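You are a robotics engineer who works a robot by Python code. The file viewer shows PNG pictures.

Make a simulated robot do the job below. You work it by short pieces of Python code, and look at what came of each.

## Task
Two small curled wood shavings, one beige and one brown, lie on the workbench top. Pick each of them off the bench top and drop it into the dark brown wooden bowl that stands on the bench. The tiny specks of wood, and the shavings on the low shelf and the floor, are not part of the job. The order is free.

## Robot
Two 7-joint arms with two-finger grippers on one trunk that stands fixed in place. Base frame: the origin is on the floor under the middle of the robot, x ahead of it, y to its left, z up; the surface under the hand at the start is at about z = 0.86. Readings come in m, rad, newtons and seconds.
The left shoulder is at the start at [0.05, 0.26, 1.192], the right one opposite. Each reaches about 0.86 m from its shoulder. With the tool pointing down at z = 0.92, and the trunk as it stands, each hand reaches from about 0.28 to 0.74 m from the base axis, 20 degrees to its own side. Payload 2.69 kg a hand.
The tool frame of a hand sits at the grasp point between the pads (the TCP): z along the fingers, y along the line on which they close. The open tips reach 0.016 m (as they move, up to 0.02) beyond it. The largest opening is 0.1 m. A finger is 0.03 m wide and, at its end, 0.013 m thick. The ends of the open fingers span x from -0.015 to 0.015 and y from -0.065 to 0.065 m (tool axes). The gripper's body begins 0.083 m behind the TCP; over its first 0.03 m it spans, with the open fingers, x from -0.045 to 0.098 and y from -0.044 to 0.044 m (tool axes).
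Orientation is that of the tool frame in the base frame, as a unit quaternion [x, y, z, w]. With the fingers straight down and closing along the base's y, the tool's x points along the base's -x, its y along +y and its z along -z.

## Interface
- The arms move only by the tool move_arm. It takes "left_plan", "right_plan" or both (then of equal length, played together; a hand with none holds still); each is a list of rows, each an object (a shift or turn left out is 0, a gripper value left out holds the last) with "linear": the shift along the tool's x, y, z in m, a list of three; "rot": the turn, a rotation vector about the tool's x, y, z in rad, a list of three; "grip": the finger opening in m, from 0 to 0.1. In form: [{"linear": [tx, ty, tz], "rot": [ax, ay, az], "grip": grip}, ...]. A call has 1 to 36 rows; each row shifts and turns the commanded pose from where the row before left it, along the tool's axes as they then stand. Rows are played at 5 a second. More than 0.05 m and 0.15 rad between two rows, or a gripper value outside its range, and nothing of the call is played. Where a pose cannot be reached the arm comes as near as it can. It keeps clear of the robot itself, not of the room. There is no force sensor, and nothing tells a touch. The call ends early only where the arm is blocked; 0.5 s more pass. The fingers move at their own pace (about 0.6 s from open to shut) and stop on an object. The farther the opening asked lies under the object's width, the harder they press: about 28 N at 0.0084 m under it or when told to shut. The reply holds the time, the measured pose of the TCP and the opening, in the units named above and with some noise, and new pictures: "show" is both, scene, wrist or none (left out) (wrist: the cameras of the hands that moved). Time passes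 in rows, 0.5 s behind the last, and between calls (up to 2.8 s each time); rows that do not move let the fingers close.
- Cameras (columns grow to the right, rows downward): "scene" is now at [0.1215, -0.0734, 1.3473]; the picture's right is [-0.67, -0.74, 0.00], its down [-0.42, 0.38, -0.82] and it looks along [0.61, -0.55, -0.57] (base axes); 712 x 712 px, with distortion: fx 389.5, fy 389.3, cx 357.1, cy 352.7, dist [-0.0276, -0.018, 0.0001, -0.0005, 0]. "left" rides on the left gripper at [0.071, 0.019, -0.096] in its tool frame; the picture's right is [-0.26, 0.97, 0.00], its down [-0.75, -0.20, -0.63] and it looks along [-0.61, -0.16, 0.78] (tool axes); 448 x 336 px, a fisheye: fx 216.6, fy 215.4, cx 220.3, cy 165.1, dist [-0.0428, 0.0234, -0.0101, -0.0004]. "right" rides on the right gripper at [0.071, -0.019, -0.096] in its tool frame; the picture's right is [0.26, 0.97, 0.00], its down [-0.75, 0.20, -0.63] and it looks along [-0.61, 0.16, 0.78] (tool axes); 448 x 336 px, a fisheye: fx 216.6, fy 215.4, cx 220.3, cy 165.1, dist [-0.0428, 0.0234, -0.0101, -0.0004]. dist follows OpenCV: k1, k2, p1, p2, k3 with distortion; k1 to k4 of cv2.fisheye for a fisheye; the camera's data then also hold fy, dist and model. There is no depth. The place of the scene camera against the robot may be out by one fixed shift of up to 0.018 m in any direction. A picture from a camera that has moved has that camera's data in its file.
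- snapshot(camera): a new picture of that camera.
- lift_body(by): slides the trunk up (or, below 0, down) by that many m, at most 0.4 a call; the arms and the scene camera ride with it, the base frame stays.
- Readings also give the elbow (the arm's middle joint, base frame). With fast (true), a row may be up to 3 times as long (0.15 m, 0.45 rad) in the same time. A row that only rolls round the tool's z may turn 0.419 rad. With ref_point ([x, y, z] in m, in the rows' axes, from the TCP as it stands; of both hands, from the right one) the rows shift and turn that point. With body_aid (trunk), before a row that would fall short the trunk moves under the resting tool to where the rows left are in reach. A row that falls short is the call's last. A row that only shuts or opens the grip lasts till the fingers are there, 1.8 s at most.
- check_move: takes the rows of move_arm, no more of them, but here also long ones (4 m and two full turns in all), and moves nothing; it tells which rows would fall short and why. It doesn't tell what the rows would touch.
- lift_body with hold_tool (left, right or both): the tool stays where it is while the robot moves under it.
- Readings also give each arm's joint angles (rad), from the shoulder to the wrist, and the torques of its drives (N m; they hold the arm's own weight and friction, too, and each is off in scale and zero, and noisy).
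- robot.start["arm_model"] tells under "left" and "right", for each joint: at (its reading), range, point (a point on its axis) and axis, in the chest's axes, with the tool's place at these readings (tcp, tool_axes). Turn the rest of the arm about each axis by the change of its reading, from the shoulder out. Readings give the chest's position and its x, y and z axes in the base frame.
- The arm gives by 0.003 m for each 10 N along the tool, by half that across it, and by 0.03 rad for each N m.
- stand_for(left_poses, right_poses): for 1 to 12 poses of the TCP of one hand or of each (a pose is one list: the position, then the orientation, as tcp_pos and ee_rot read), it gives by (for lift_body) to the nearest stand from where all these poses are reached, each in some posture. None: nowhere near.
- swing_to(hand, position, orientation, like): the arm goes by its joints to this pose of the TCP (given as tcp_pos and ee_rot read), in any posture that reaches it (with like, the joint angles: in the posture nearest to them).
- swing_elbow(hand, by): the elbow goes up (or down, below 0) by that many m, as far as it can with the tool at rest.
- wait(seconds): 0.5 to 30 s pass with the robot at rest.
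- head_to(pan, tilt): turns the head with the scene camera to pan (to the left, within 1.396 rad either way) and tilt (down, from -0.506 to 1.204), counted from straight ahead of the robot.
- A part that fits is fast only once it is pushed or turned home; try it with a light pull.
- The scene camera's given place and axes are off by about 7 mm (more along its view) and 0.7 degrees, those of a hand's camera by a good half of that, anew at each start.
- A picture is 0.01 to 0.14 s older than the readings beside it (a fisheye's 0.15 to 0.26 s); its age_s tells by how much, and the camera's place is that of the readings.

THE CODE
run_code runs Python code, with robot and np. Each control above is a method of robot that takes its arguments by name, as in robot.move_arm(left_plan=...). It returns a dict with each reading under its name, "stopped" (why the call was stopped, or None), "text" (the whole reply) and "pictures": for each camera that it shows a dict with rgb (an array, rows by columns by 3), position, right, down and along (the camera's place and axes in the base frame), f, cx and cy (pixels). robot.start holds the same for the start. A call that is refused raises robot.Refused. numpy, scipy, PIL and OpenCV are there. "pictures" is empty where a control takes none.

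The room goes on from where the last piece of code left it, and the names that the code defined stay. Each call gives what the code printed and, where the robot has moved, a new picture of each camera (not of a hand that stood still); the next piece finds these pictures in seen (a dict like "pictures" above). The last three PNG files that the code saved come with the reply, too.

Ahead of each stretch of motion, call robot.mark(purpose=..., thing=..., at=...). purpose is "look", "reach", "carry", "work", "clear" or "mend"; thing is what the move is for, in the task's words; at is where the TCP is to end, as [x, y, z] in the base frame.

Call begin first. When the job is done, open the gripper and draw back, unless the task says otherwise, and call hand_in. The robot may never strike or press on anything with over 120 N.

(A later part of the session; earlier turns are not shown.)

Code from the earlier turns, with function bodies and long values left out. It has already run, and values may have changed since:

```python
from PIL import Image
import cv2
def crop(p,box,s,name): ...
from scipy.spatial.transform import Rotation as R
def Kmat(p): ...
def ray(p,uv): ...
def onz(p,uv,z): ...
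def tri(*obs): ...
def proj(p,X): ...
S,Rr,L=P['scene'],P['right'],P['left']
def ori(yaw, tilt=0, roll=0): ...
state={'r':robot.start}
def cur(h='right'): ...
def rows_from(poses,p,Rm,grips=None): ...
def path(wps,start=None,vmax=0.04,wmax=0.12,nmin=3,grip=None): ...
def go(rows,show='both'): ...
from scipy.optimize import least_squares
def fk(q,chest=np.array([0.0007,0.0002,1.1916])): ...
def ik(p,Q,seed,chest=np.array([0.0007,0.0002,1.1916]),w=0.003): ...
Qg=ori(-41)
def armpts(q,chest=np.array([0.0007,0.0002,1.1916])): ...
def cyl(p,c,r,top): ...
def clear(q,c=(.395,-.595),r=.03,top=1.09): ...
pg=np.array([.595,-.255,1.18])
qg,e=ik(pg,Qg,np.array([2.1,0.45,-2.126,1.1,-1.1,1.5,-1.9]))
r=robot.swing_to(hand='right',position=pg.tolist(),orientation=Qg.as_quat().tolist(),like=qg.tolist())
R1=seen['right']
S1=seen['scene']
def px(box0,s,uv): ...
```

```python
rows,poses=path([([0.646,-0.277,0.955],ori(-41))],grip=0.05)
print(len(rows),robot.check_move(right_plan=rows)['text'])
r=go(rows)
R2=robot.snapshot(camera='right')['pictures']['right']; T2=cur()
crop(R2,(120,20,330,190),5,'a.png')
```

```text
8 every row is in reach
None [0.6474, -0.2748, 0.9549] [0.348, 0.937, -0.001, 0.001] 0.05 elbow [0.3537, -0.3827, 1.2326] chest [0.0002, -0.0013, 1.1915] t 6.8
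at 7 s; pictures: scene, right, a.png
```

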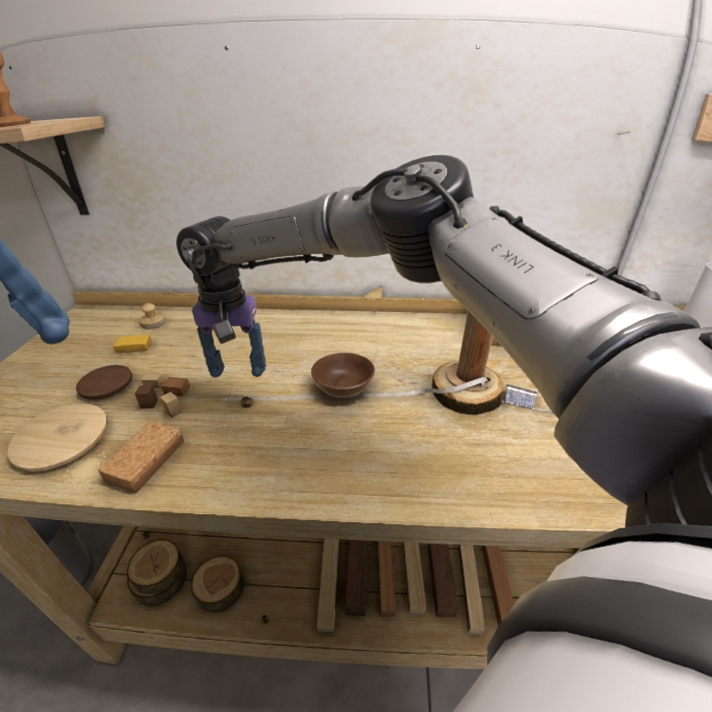

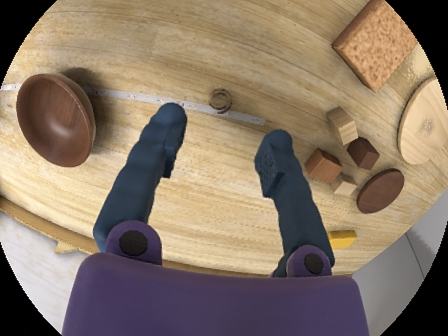

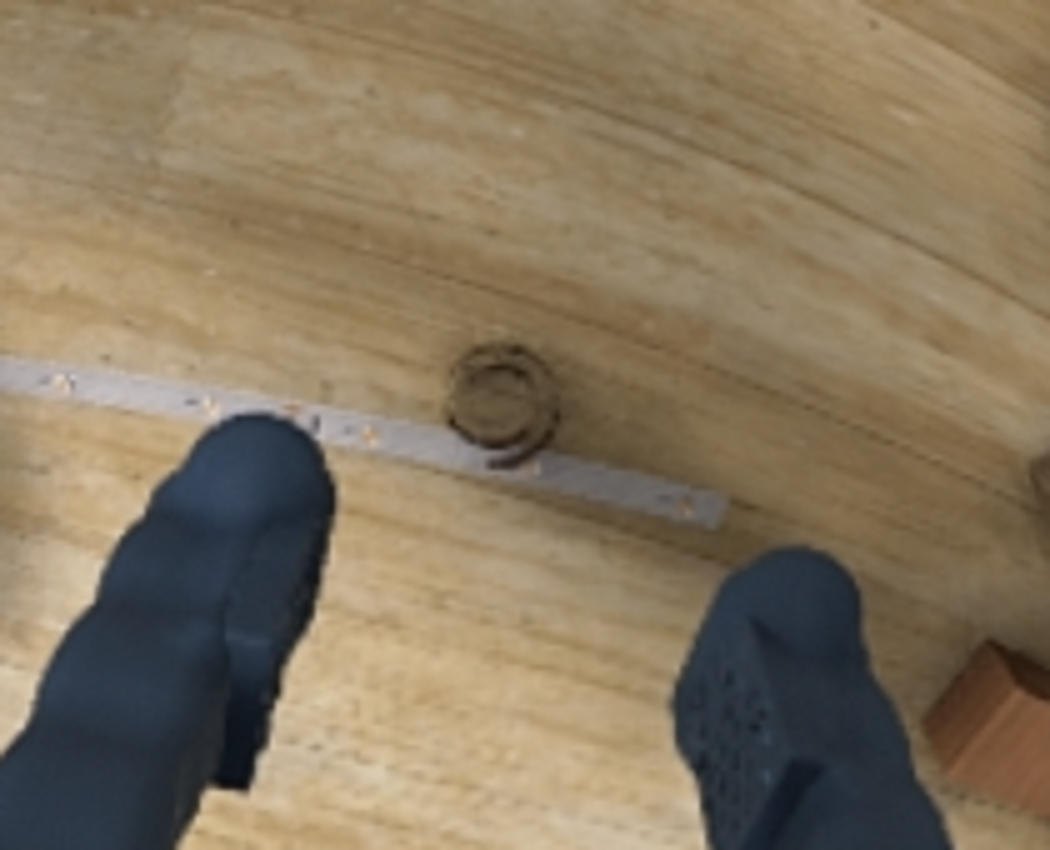

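```python
def ortho(p,x0,x1,y0,y1,z,res):
    xs=np.arange(x0,x1,res);ys=np.arange(y0,y1,res)
    X,Y=np.meshgrid(xs,ys[::-1]); W=np.stack([X.ravel(),Y.ravel(),np.full(X.size,z)],1)
    u=proj(p,W).astype(np.float32)
    return cv2.remap(p['rgb'],u[:,0].reshape(X.shape),u[:,1].reshape(X.shape),cv2.INTER_CUBIC),X,Y
box=(0.35,0.95,-0.6,0.0)
ims=[ortho(p,*box,.853,.001)[0] for p in (Rr,R1,R2,S)]
Image.fromarray(np.vstack([np.hstack(ims[:2]),np.hstack(ims[2:])])).save('a.png')
```

```text
at 7 s; pictures: a.png
```

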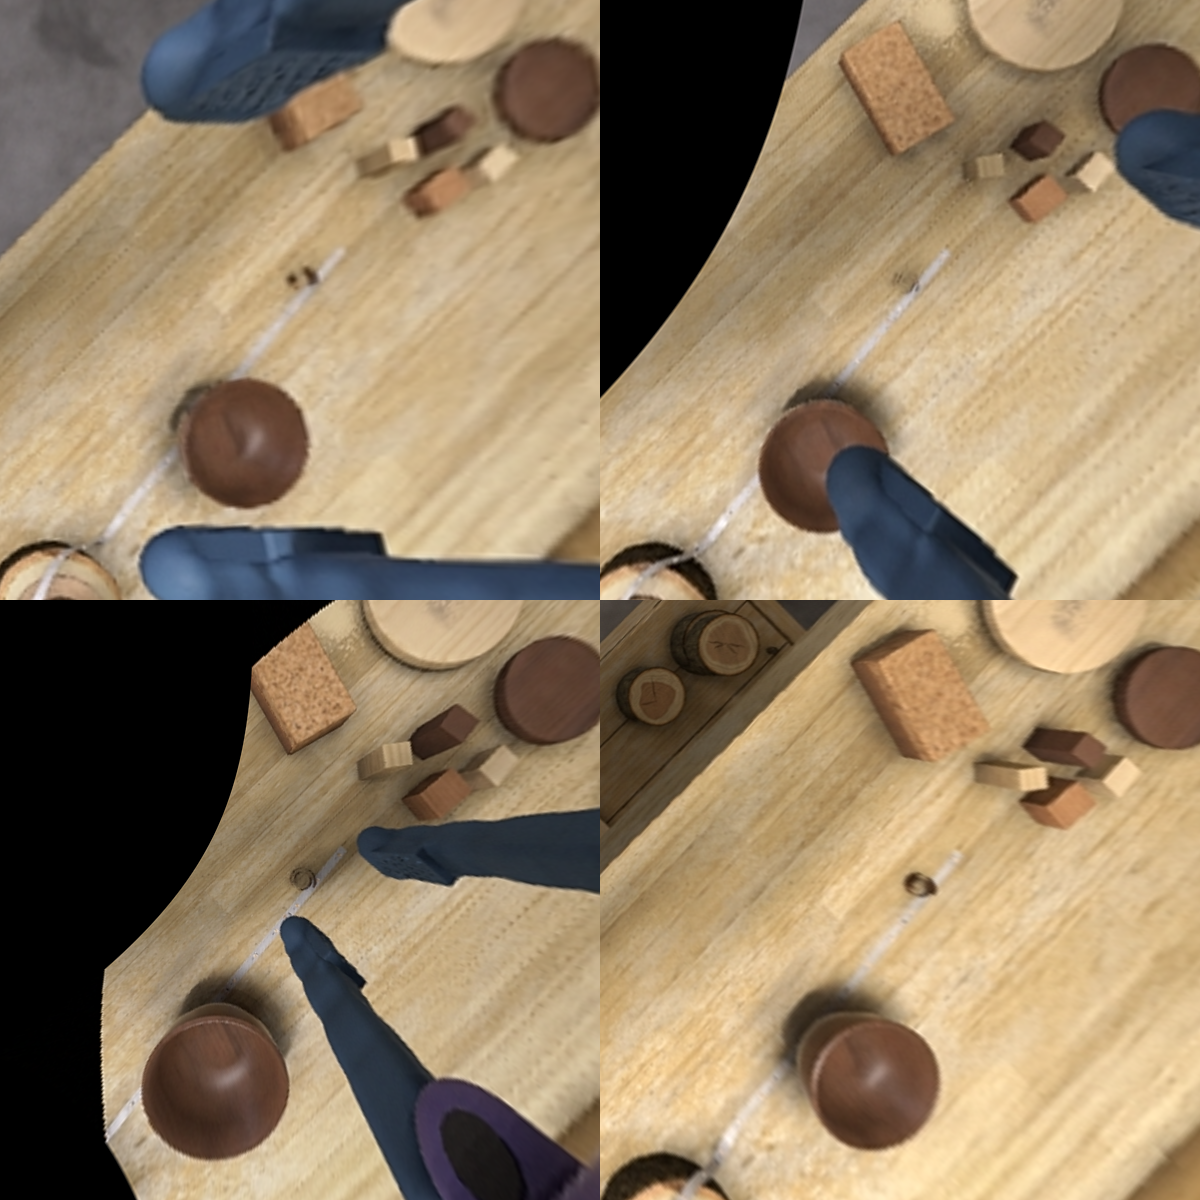

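```python
def adj(p,d):
    B=np.stack([p['right'],p['down'],p['along']],1)
    U,_,Vt=np.linalg.svd(B);B=U@Vt
    B2=B@R.from_rotvec(d[:3]).as_matrix()
    q=dict(p);q['right'],q['down'],q['along']=B2.T;q['position']=p['position']+B@d[3:6];return q
def rays(p,uv):
    pts=np.array(uv,float).reshape(-1,1,2)
    if p['model']=='fisheye': n=cv2.fisheye.undistortPoints(pts,Kmat(p),np.array(p['dist']).reshape(4,1))
    else: n=cv2.undistortPoints(pts,Kmat(p),np.array(p['dist']))
    n=n.reshape(-1,2);return n[:,:1]*p['right']+n[:,1:]*p['down']+p['along']
def onzs(p,uv,z):
    d=rays(p,uv);return p['position']+d*((z-p['position'][2])/d[:,2:])
def prep(p,box,z,res):
    im,X,Y=ortho(p,*box,z,res); f=im.astype(np.float32); g=np.log(f.mean(2)+5)
    hp=cv2.GaussianBlur(g,(0,0),.0015/res)-cv2.GaussianBlur(g,(0,0),.008/res)
    m=(f[...,0]>f[...,2]*.93)&(f[...,1]>f[...,0]*.76)&(f.mean(2)>75)
    W=np.stack([X,Y,np.full(X.shape,z)],-1)-p['position']
    m&=(W@p['along'])/np.linalg.norm(W,axis=2)>.45
    m&=((X-.351)*.74-(Y+.267)*.67>.02)&((X-.351)*.74-(Y+.267)*.67<.53)
    for c,rr in [((.80,-.13),.11),((.66,-.08),.10),((.8,0),.12),((.58,-.45),.085),((.39,-.61),.11),((.47,-.84),.11)]: m&=np.hypot(X-c[0],Y-c[1])>rr
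    return hp,m,X,Y
def match(pa,pb,box,z=.853,res=.001,h=25,sr=16,step=20,th=.6,ca=None,cb=None):
    qa=pa if ca is None else adj(pa,ca); qb=pb if cb is None else adj(pb,cb)
    A,ma,X,Y=prep(qa,box,z,res);B,mb,_,_=prep(qb,box,z,res);out=[]
    for i in range(h+sr,A.shape[0]-h-sr,step):
        for j in range(h+sr,A.shape[1]-h-sr,step):
            if ma[i-h-4:i+h+4,j-h-4:j+h+4].mean()<.985 or mb[i-h-6:i+h+6,j-h-6:j+h+6].mean()<.985: continue
            c=cv2.matchTemplate(B[i-h-sr:i+h+sr+1,j-h-sr:j+h+sr+1],A[i-h:i+h+1,j-h:j+h+1],cv2.TM_CCOEFF_NORMED)
            a,b=np.unravel_index(c.argmax(),c.shape)
            if c.max()<th or min(a,b)<1 or max(a,b)>2*sr-1: continue
            g=np.array([c[a,b+1]-c[a,b-1],c[a+1,b]-c[a-1,b]])/2
            xy=(c[a+1,b+1]+c[a-1,b-1]-c[a+1,b-1]-c[a-1,b+1])/4
            H=-np.array([[c[a,b+1]+c[a,b-1]-2*c[a,b],xy],[xy,c[a+1,b]+c[a-1,b]-2*c[a,b]]])
            ev,V=np.linalg.eigh(H)
            if ev[0]<=0: continue
            d=np.clip(np.linalg.solve(H,g),-1,1)
            Wa=np.array([X[i,j],Y[i,j],z]);Wb=Wa+np.array([(b-sr+d[0])*res,-(a-sr+d[1])*res,0])
            Wt=(V*np.sqrt(ev/ev[1])).T*np.array([1,-1])
            out.append((proj(qa,Wa)[0],proj(qb,Wb)[0],Wt))
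    return out
views={'R0':(Rr,'r'),'R1':(R1,'r'),'R2':(R2,'r'),'S':(S,'s'),'L':(L,'l')}
big=(0.2,1.0,-0.9,0.1)
M={}
for a,b in [('R0','R1'),('R1','R2'),('R0','R2'),('R0','S'),('R1','S'),('R2','S'),('L','R1'),('L','S'),('L','R0')]:
    M[a,b]=match(views[a][0],views[b][0],big,sr=22 if 'S' in (a,b) else 14); print(a,b,len(M[a,b]))
def solve(M,views,x0=None):
    names=list(views)
    def unpack(x):
        cam={'r':x[1:7],'s':x[7:13],'l':x[13:19]}
        return {n:adj(views[n][0],cam[views[n][1]]+x[19+6*i:25+6*i]) for i,n in enumerate(names)}
    D={k:(np.array([m[0] for m in v]),np.array([m[1] for m in v]),np.array([m[2] for m in v])) for k,v in M.items() if len(v)}
    def f(x):
        V=unpack(x);res=[]
        for (a,b),(ua,ub,W) in D.items():
            e=(onzs(V[a],ua,x[0])-onzs(V[b],ub,x[0]))[:,:2]
            e=np.einsum('nij,nj->ni',W,e).ravel()/.001
            res.append(e/np.sqrt(1+np.abs(e)))
        res+= [x[1:4]/.005,x[4:7]/.0025,x[7:10]/.008,x[10:13]/.01,x[13:16]/.005,x[16:19]/.0025]
        res.append(x[19:]/np.tile([.0015]*3+[.0005]*3,len(names)))
        return np.concatenate(res)
    x=np.r_[.853,np.zeros(18+6*len(names))]
    s=least_squares(f,x,x_scale=.001); C=np.linalg.inv(s.jac.T@s.jac)
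    print('z',round(s.x[0],4),'+-',round(np.sqrt(C[0,0]),4),'rms',np.sqrt(np.mean(s.fun**2)))
    print('r',s.x[1:7]*1000,np.sqrt(np.diag(C))[1:7]*1000,'\ns',s.x[7:13]*1000,'\nl',s.x[13:19]*1000)
    return s.x,unpack(s.x)
x,V=solve(M,views)
```

```text
R0 R1 236
R1 R2 63
R0 R2 75
R0 S 296
R1 S 231
R2 S 78
L R1 123
L S 218
L R0 172
z 0.8527 +- 0.002 rms 0.42051767769256965
r [ 3.149 -2.471 -3.702  0.286  2.205 -4.39 ] [1.188 1.685 2.026 1.174 1.464 1.558] 
s [10.394  3.372  1.502  1.782 16.51  -3.116] 
l [-0.553 -0.219 -5.508  1.958 -1.563  4.055]
at 7 s; pictures: none, as the robot has not moved
```

```python
zt=x[0]
b=(0.61,0.71,-0.33,-0.23)
ims=[ortho(V[n],*b,zt,.0002)[0] for n in ('R0','R1','R2','S')]
Image.fromarray(np.vstack([np.hstack(ims[:2]),np.hstack(ims[2:])])).save('a.png')
sn=[robot.snapshot(camera='right')['pictures']['right']['rgb'].astype(float) for _ in range(4)]
R2m=dict(R2);R2m['rgb']=np.mean(sn,0).astype(np.uint8)
crop(R2m,(195,80,275,135),14,'b.png')
crop(S,(225,388,270,415),22,'c.png')
for z in (zt,zt+.005,zt+.01): print(z,onz(V['R2'],px((120,20),5,(503,404)),z),onz(V['S'],(246.6,401.5),z))
print(tri((V['R2'],px((120,20),5,(503,404))),(V['S'],(246.6,401.5)),(V['R0'],px((200,150),8,(240,173)))))
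print('beige',tri((V['S'],(542.8,360.7)),(V['R0'],(57.5,38))),onz(V['S'],(542.8,360.7),zt+.004),onz(V['R0'],(57.5,38),zt+.004))
print('post top',tri((V['S'],(487,289.5)),(V['R0'],(69,94))))
```

```text
0.8526827349230653 [ 0.653 -0.281  0.853] [ 0.656 -0.283  0.853]
0.8576827349230653 [ 0.651 -0.28   0.858] [ 0.651 -0.281  0.858]
0.8626827349230654 [ 0.649 -0.279  0.863] [ 0.645 -0.279  0.863]
(array([ 0.652, -0.281,  0.856]), [0.0005, 0.0005, 0.0004])
beige (array([ 0.344, -0.816,  0.856]), [0.0001, 0.0001]) [ 0.344 -0.816  0.857] [ 0.344 -0.816  0.857]
post top (array([ 0.397, -0.609,  1.069]), [0.0007, 0.0007])
at 7 s; pictures: a.png, b.png, c.png
```

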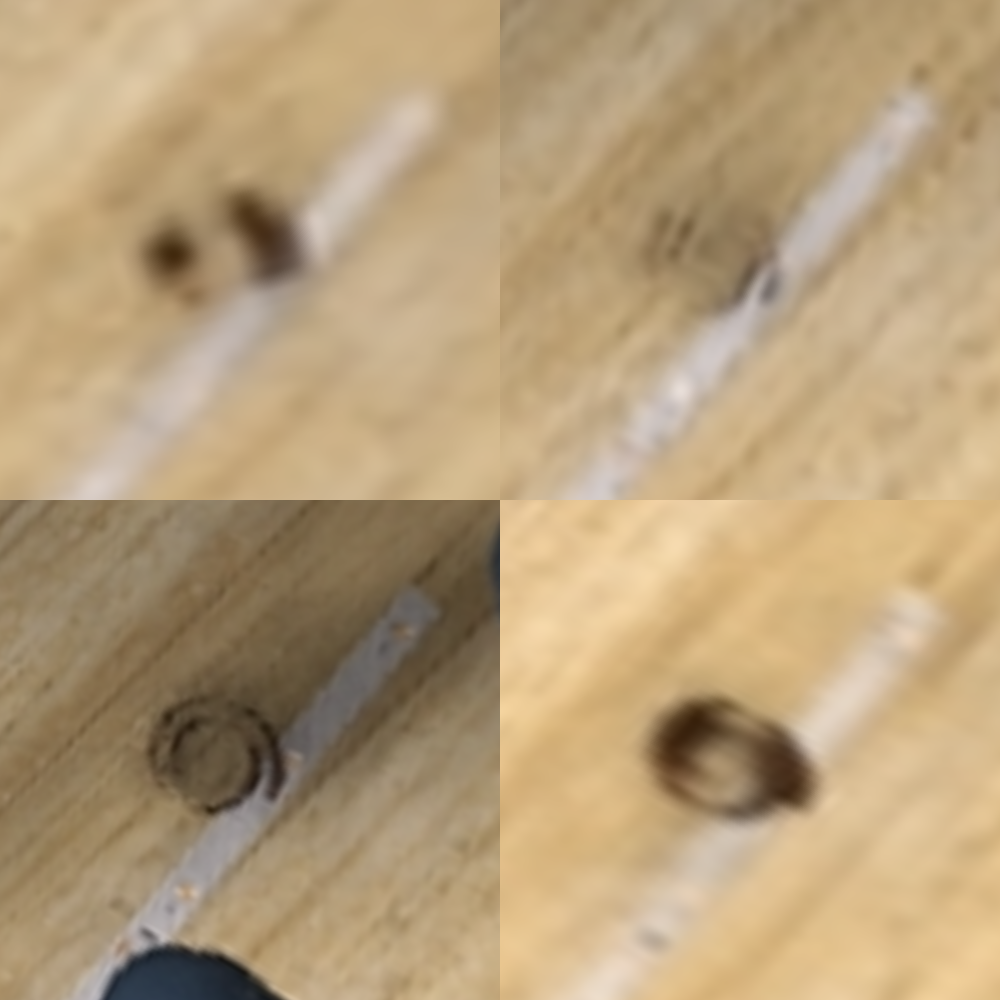

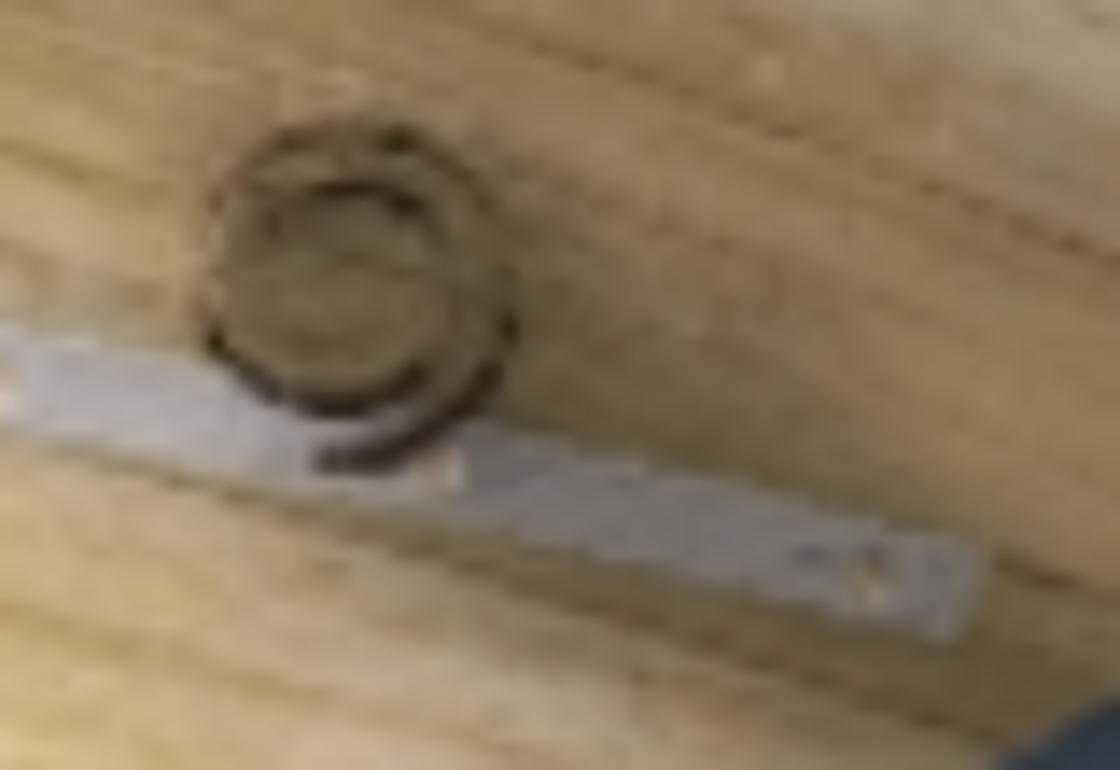

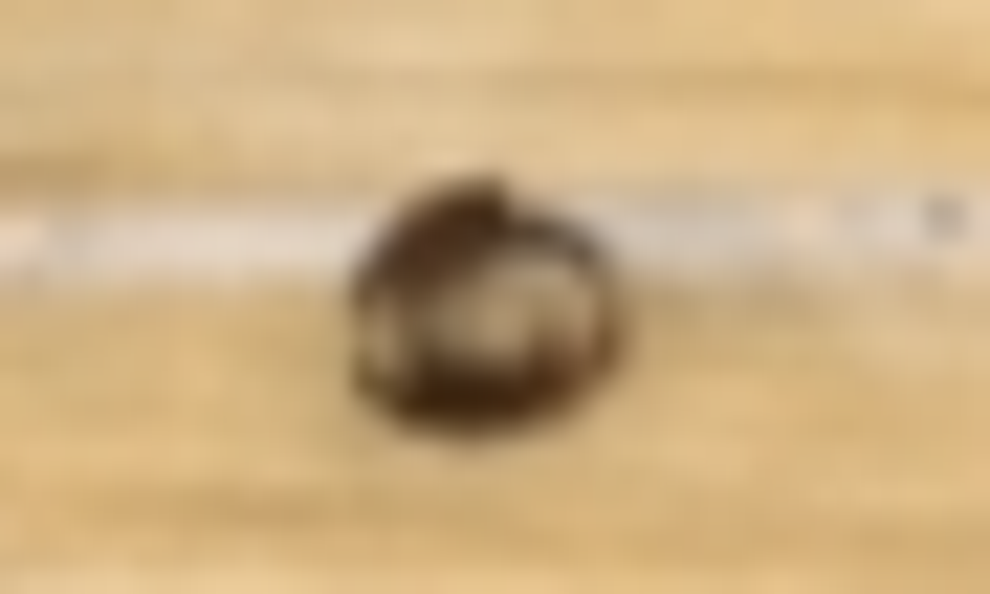

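```python
crop(S,(370,130,510,275),7,'a.png')
crop(S,(0,260,90,355),9,'b.png')
crop(S1,(135,165,285,270),7,'c.png')
p0=np.array(robot.start['right_tcp_pos']);Q0=R.from_quat(robot.start['right_ee_rot'])
for y in (-.056,.056):
    for z in (0,.016): print(y,z,(proj(V['S'],p0+Q0.apply([0,y,z]))-[370,130]+.5)*7)
```

```text
-0.056 0 [[735.938 594.462]]
-0.056 0.016 [[719.227 699.201]]
0.056 0 [[243.587 745.406]]
0.056 0.016 [[235.52  865.541]]
at 7 s; pictures: a.png, b.png, c.png
```

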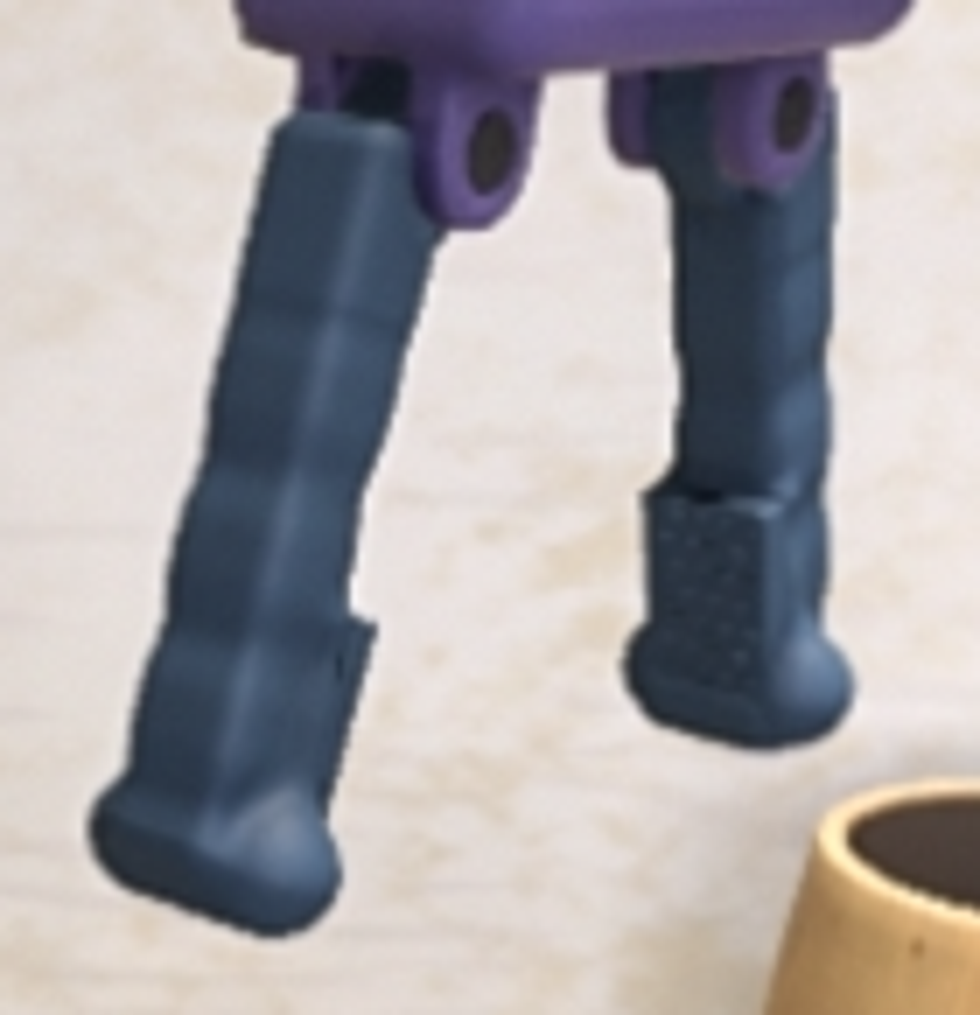

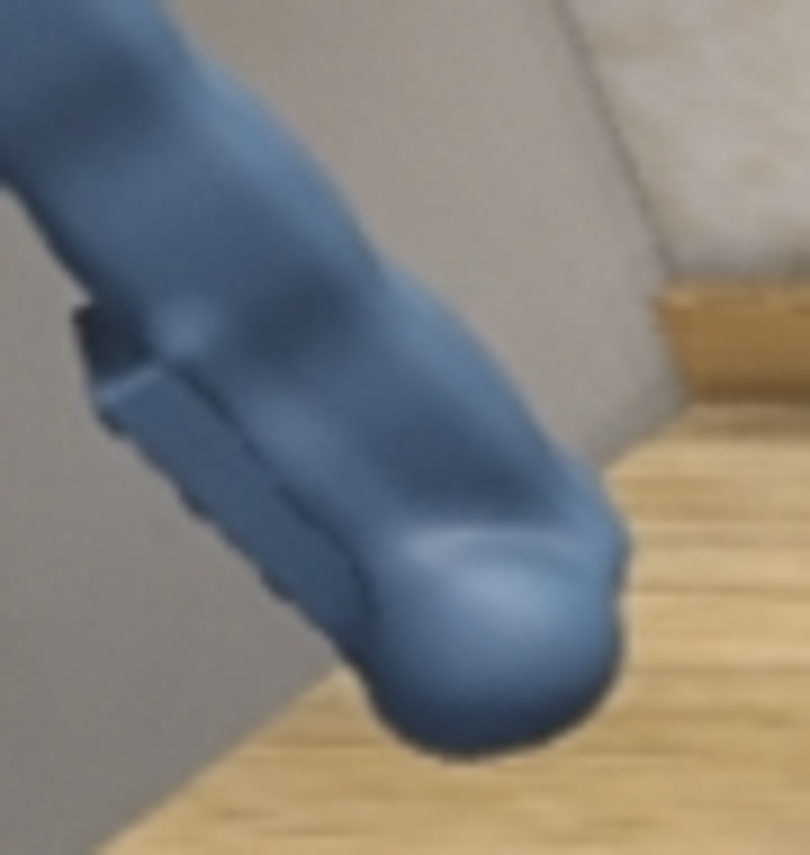

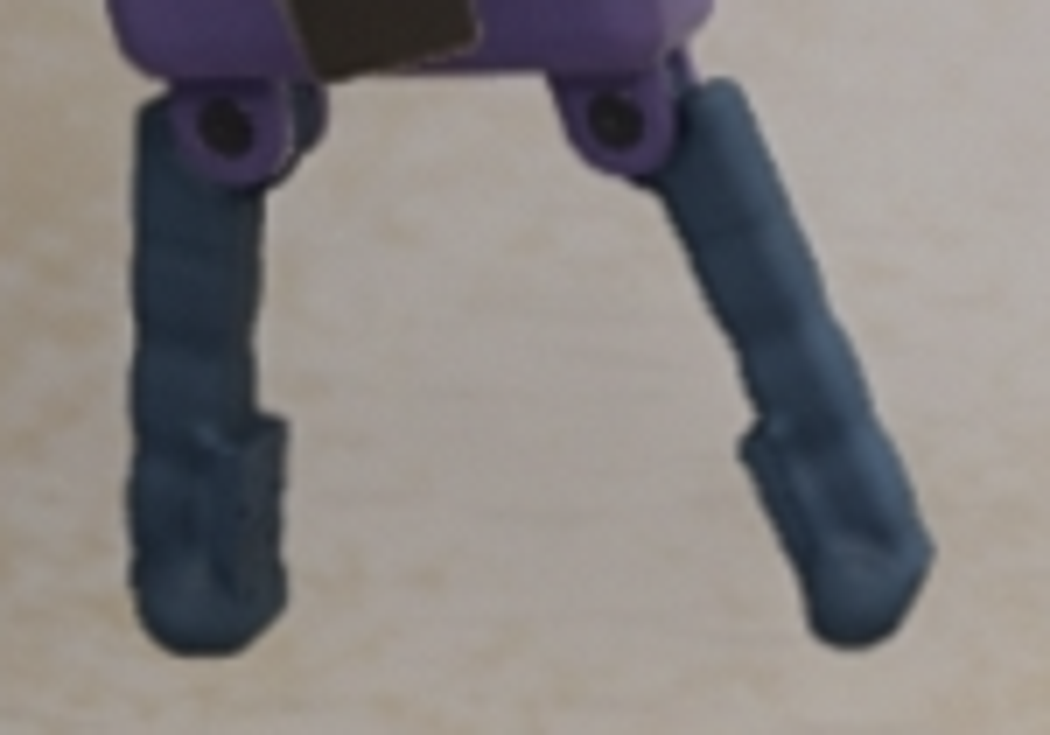

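```python
Qb=ori(-40)
cb=np.array([0.6515,-0.2805,0.876])+0.002*Qb.as_matrix()[:,0]
print(cb)
rows,poses=path([(cb,Qb)],vmax=0.02,grip=0.044)
print(len(rows),robot.check_move(right_plan=rows)['text'])
print(state['r']['right_joint torques'])
r=go(rows)
print(r['right_joint torques'])
R3=robot.snapshot(camera='right')['pictures']['right']; T3=cur()
crop(R3,(140,70,320,210),6,'a.png')
crop(r['pictures']['scene'],(205,355,295,425),12,'b.png')
```

```text
[ 0.65  -0.279  0.876]
6 every row is in reach
[20.19, 0.34, 4.75, -2.58, 0.04, 0.04, 0.09]
None [0.6486, -0.2822, 0.8814] [0.345, 0.939, 0.0, 0.002] 0.0435 elbow [0.3622, -0.3736, 1.1931] chest [-0.0016, -0.0005, 1.1919] t 8.2
[15.14, -0.46, 3.11, -1.64, 0.14, -0.07, 0.1]
at 8 s; pictures: scene, right, a.png, b.png
```

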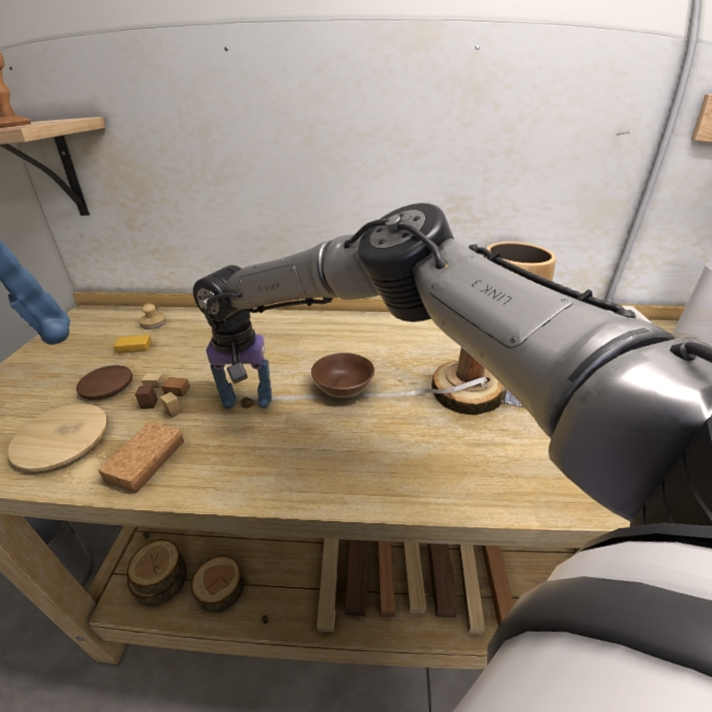

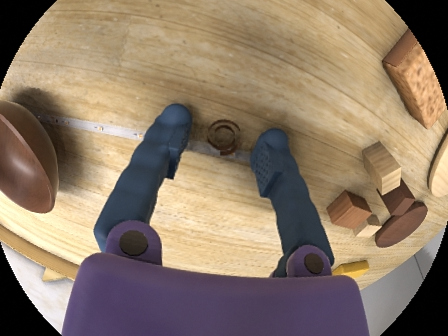

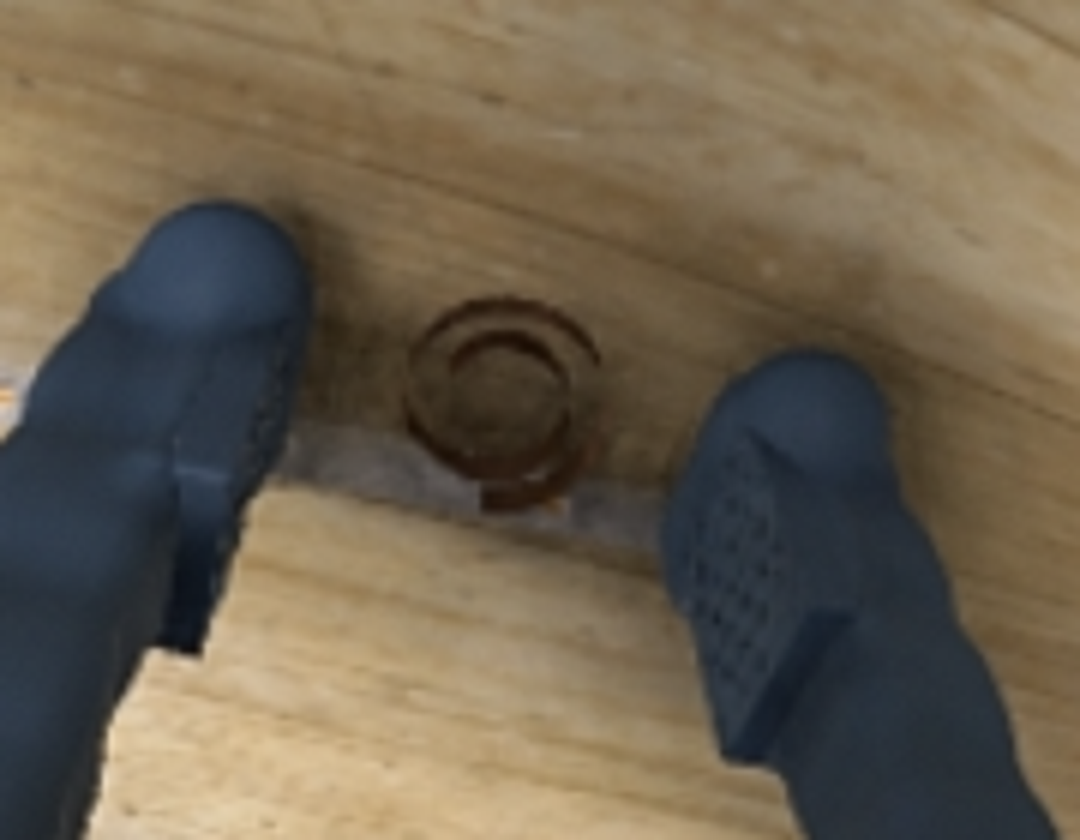

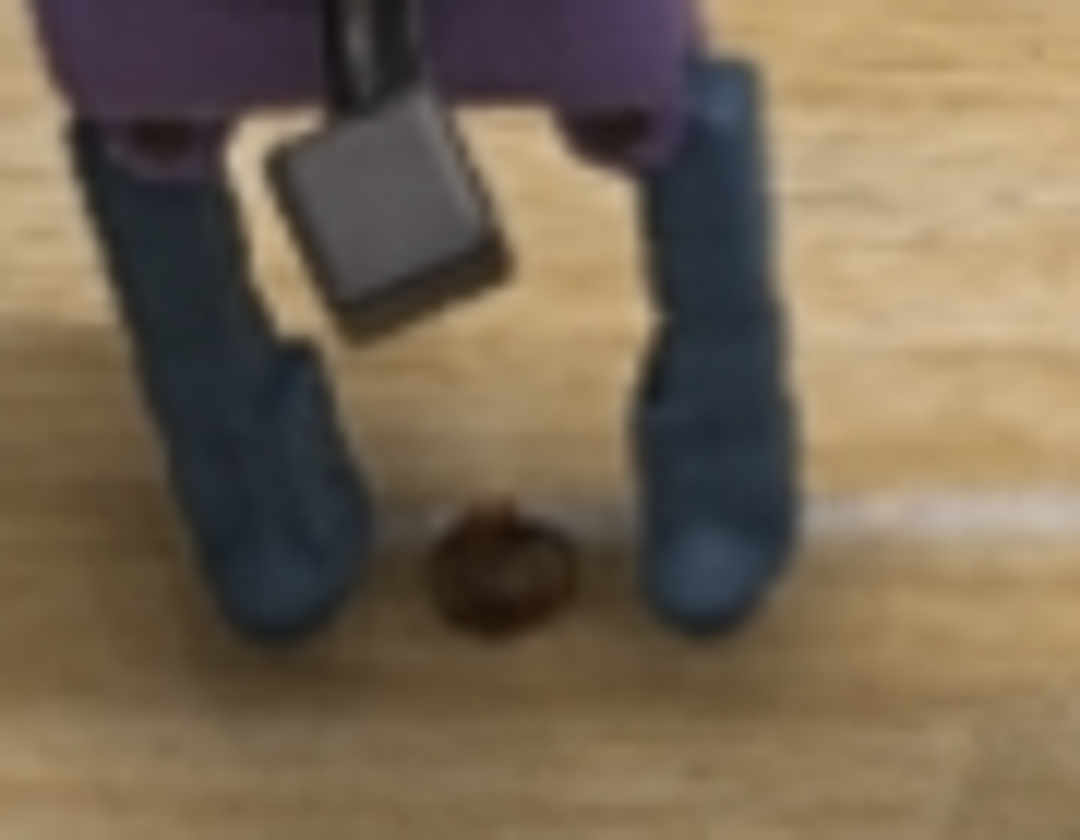

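```python
S3=robot.snapshot(camera='scene')
print(S3.keys()); print(S3['text'])
S3=S3['pictures']['scene']
views['R3']=(R3,'r')
cr=x[1:7]
for a in ('R2','R1','R0'):
    M[a,'R3']=match(views[a][0],R3,(0.45,0.9,-0.55,-0.1),res=.0007,h=22,sr=14,step=16); print(a,len(M[a,'R3']))
x,V=solve(M,views)
print(x[19:].reshape(-1,6)*1000)
zt=x[0]
b=(0.60,0.72,-0.34,-0.22)
ims=[ortho(V[n],*b,zt,.00024)[0] for n in ('R1','R2','R3')]+[ortho(adj(S3,x[7:13]),*b,zt,.00024)[0]]
Image.fromarray(np.vstack([np.hstack(ims[:2]),np.hstack(ims[2:])])).save('a.png')
print(fk(np.array(r['right_joint angles']),np.array(r['chest position']))[0], r['chest axes'])
```

```text
dict_keys(['stopped', 'text', 'taken', 'pictures'])
taken
R2 165
R1 136
R0 147
z 0.8536 +- 0.0019 rms 0.4514120314742235
r [ 2.783 -2.232 -3.993 -0.517  2.566 -4.047] [1.018 1.612 1.958 1.101 1.449 1.544] 
s [10.424  2.944  1.336  2.081 15.746 -1.71 ] 
l [-0.545  0.107 -5.752  0.835 -1.008  4.478]
[[-1.578 -1.007  1.47   0.053  0.147 -0.24 ]
 [ 4.31   2.699 -0.845  0.511 -0.672  0.599]
 [-1.931 -1.025 -0.944 -0.341  0.76  -0.894]
 [ 0.366  0.104  0.047  0.005  0.039 -0.004]
 [-0.049  0.01  -0.518  0.033 -0.04   0.179]
 [-0.552 -0.868 -0.04  -0.244 -0.133  0.374]]
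[ 0.648 -0.283  0.879] [[1.0, 0.0, 0.0013], [0.0, 1.0, -0.0005], [-0.0013, 0.0005, 1.0]]
at 8 s; pictures: a.png
```

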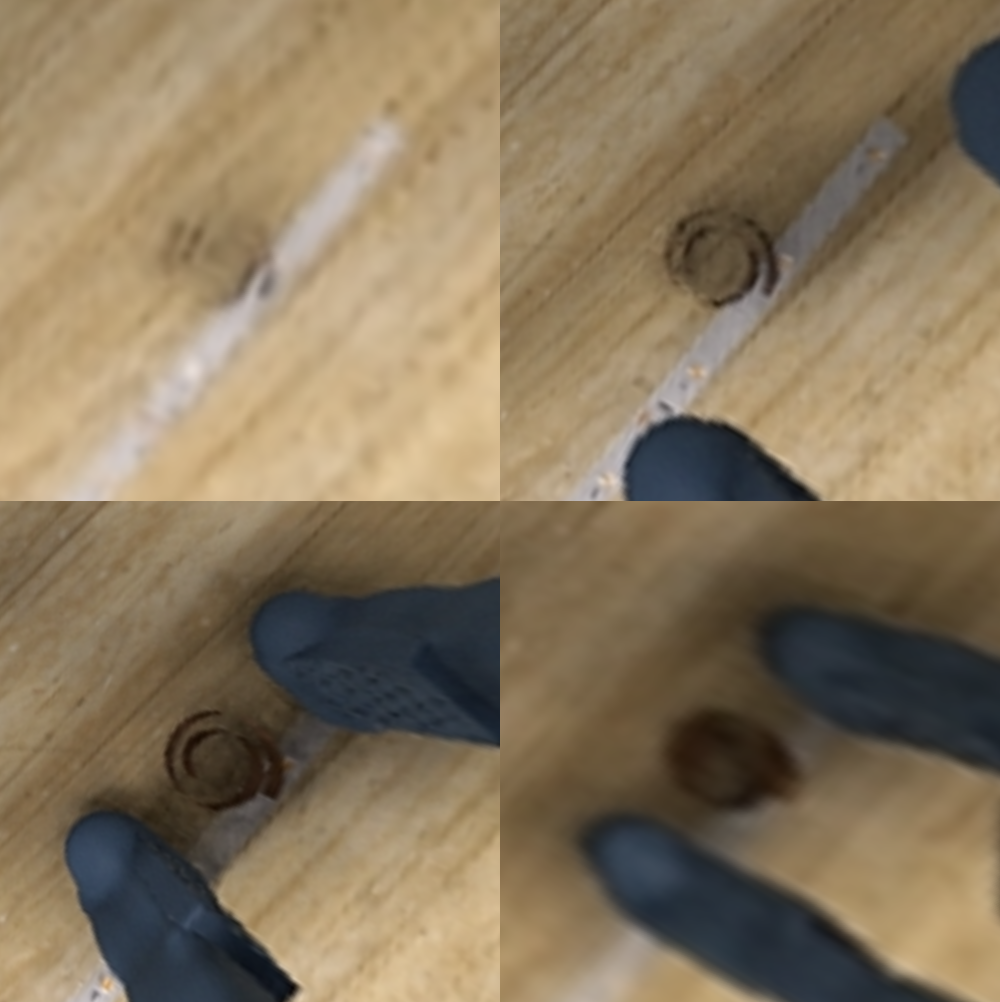

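```python
np.set_printoptions(precision=4)
print(r['pictures']['right']['position'],R3['position'],seen['right']['position'])
def tcp_from_cam(p):
    B=np.stack([p['right'],p['down'],p['along']],1)
    return p['position']+B@CO, R.from_matrix(B@CB)
pc=r['pictures']['right'];B=np.stack([pc['right'],pc['down'],pc['along']],1)
CO=B.T@(T3[0]-pc['position']);CB=B.T@T3[1].as_matrix()
for _ in range(3):
    a,b_=tcp_from_cam(robot.snapshot(camera='right')['pictures']['right']);print(a,b_.as_quat())
print(tcp_from_cam(R2)[0],tcp_from_cam(R1)[0])
Sa=adj(S3,x[7:13])
for u1,u2 in [((210,292),(705,570)),((810,428),(275,575))]:
    X,e=tri((V['R3'],px((140,70),6,u1)),(Sa,px((205,355),12,u2)));print(X,e,T3[1].inv().apply(X-T3[0]))
```

```text
[ 0.5828 -0.2502  0.976 ] [ 0.5828 -0.2501  0.9759] [ 0.5828 -0.2501  0.9759]
[ 0.6486 -0.2822  0.8813] [ 0.345   0.9386 -0.0003  0.002 ]
[ 0.6486 -0.2822  0.8813] [ 0.345   0.9386 -0.0003  0.002 ]
[ 0.6486 -0.2822  0.8813] [ 0.345   0.9386 -0.0003  0.002 ]
[ 0.6469 -0.277   0.9558] [ 0.5942 -0.2549  1.1814]
[ 0.6219 -0.3006  0.8648] [0.0001, 0.0001] [ 0.0085 -0.0313  0.0165]
[ 0.6622 -0.2508  0.8666] [0.0003, 0.0003] [0.01   0.0327 0.0148]
at 8 s; pictures: none, as the robot has not moved
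```

```python
print('LED',tri((V['R2'],px((120,20),5,(530,467))),(V['R3'],px((140,70),6,(557,511)))))
rows=[{'linear':[0.0015,0.0015,-0.0042]},{'linear':[0,0,0],'grip':0.032},{'linear':[0,0,0],'grip':0.024},{'grip':0.016}]
r=go(rows)
print(r['right_joint torques'])
R4=robot.snapshot(camera='right')['pictures']['right']; print(tcp_from_cam(R4)[0])
crop(R4,(140,70,320,210),6,'a.png')
crop(robot.snapshot(camera='scene')['pictures']['scene'],(205,355,295,425),12,'b.png')
```

```text
LED (array([ 0.6653, -0.2817,  0.86  ]), [0.0001, 0.0001])
None [0.6491, -0.2804, 0.879] [0.346, 0.938, 0.001, 0.0] 0.021 elbow [0.3622, -0.3736, 1.1931] chest [0.0005, 0.0001, 1.191] t 10.0
[19.72, 0.29, 4.43, -2.31, 0.14, 0.1, 0.08]
[ 0.6475 -0.2811  0.8816]
at 10 s; pictures: scene, right, a.png, b.png
```

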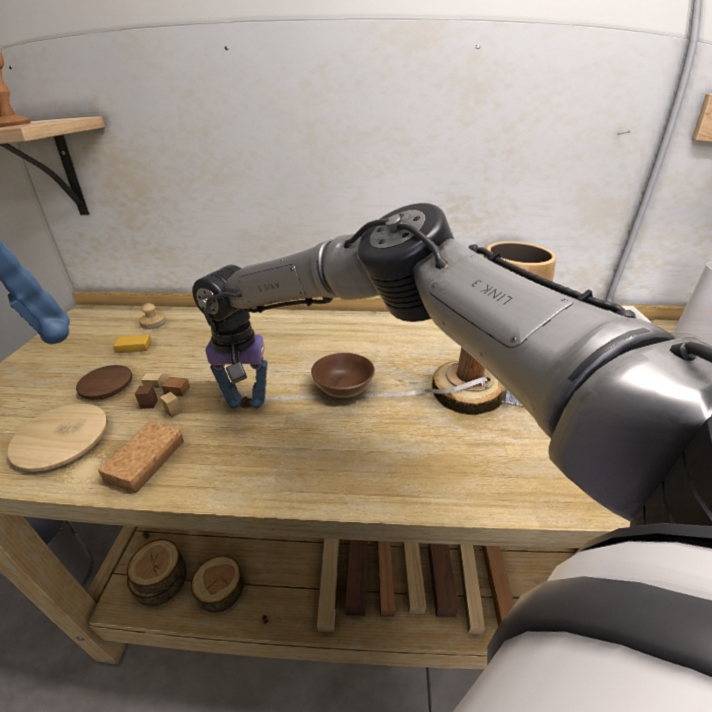

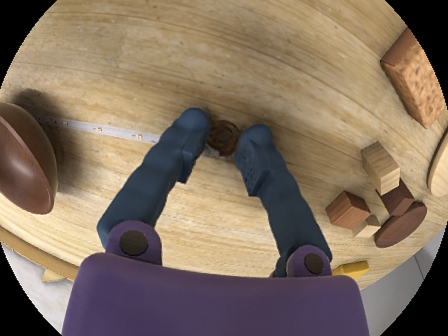

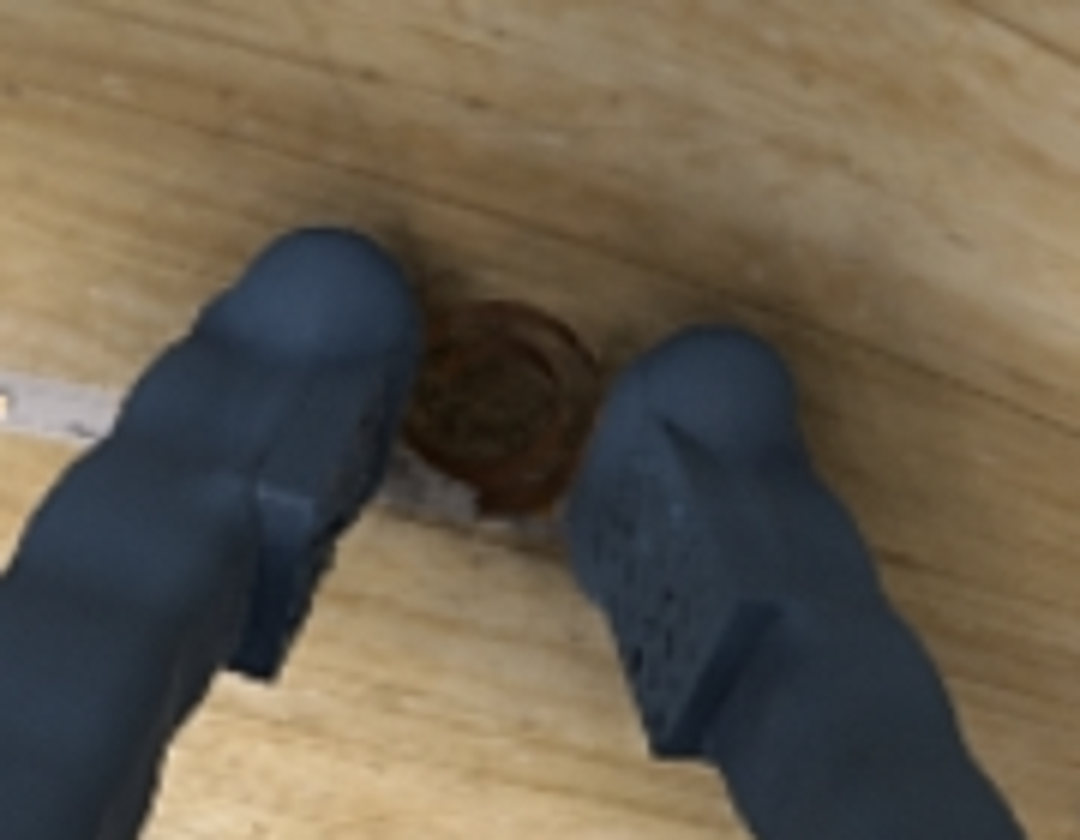

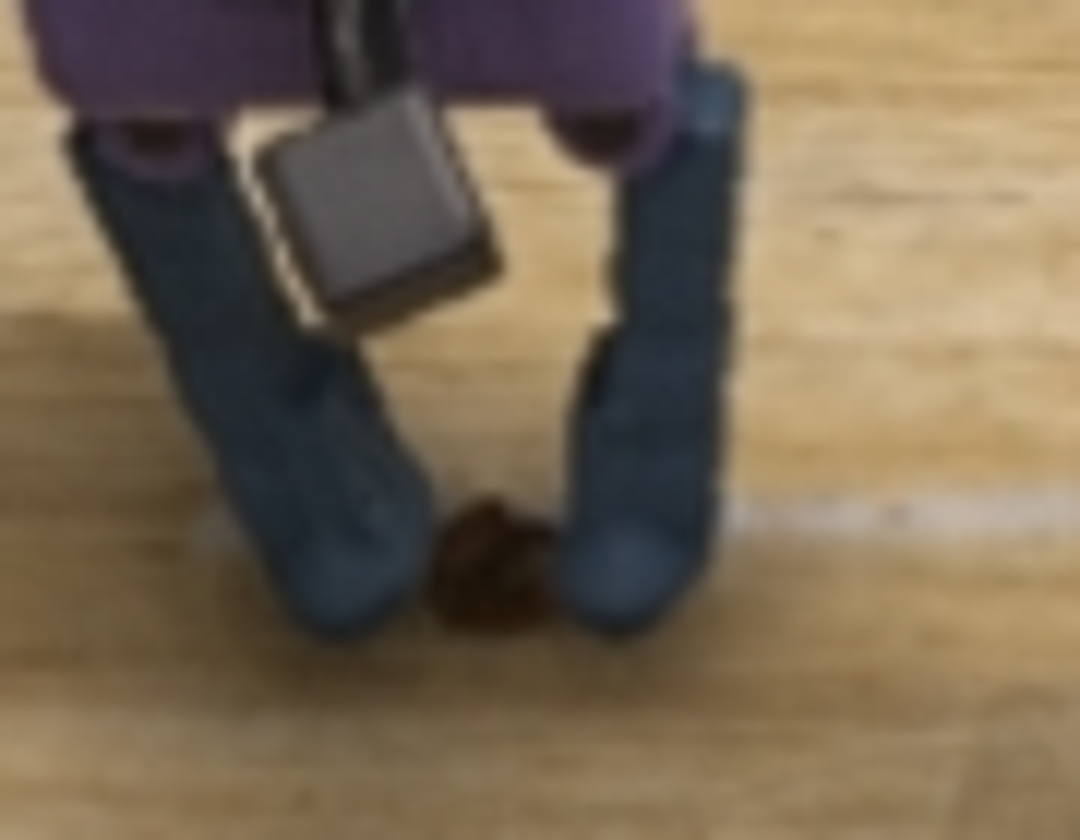

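```python
bowl,e=tri((V['S'],(342.6,370.7)),(V['R0'],(176,141.5)),(V['L'],(79,156)),(V['R1'],px((0,30),6,(778,395))));print(bowl,e)
robot.mark(purpose='carry',thing='brown wood shaving',at=[float(bowl[0]),float(bowl[1]),0.915])
cmd=(np.array([0.6484,-0.2795,0.8803]),Qb)
tgt=np.array([0.646,-0.284,0.935])
rows,poses=path([(tgt,Qb)],start=cmd,vmax=0.02)
r=go(rows);cmd=poses[-1]
R5=robot.snapshot(camera='right')['pictures']['right']; print(tcp_from_cam(R5)[0])
crop(R5,(140,70,320,210),6,'a.png')
S5=robot.snapshot(camera='scene')['pictures']['scene']
im=S5['rgb'][330:430,200:390].copy(); im=cv2.resize(im,None,fx=6,fy=6,interpolation=cv2.INTER_CUBIC)
t=np.linspace(0,2*np.pi,40)
for u in proj(adj(S5,x[7:13]),bowl+np.stack([.058*np.cos(t),.058*np.sin(t),0*t],1)): cv2.circle(im,tuple(((u-[200,330]+.5)*6).astype(int).tolist()),2,(0,255,0),-1)
Image.fromarray(im).save('b.png')
```

```text
[ 0.5663 -0.4424  0.8931] [0.002, 0.0006, 0.0014, 0.0009]
None [0.6461, -0.2844, 0.9342] [0.346, 0.938, 0.001, 0.0] 0.021 elbow [0.3522, -0.3814, 1.2259] chest [0.0002, -0.0001, 1.1899] t 11.4
[ 0.6459 -0.2852  0.9344]
at 11 s; pictures: scene, right, a.png, b.png
```

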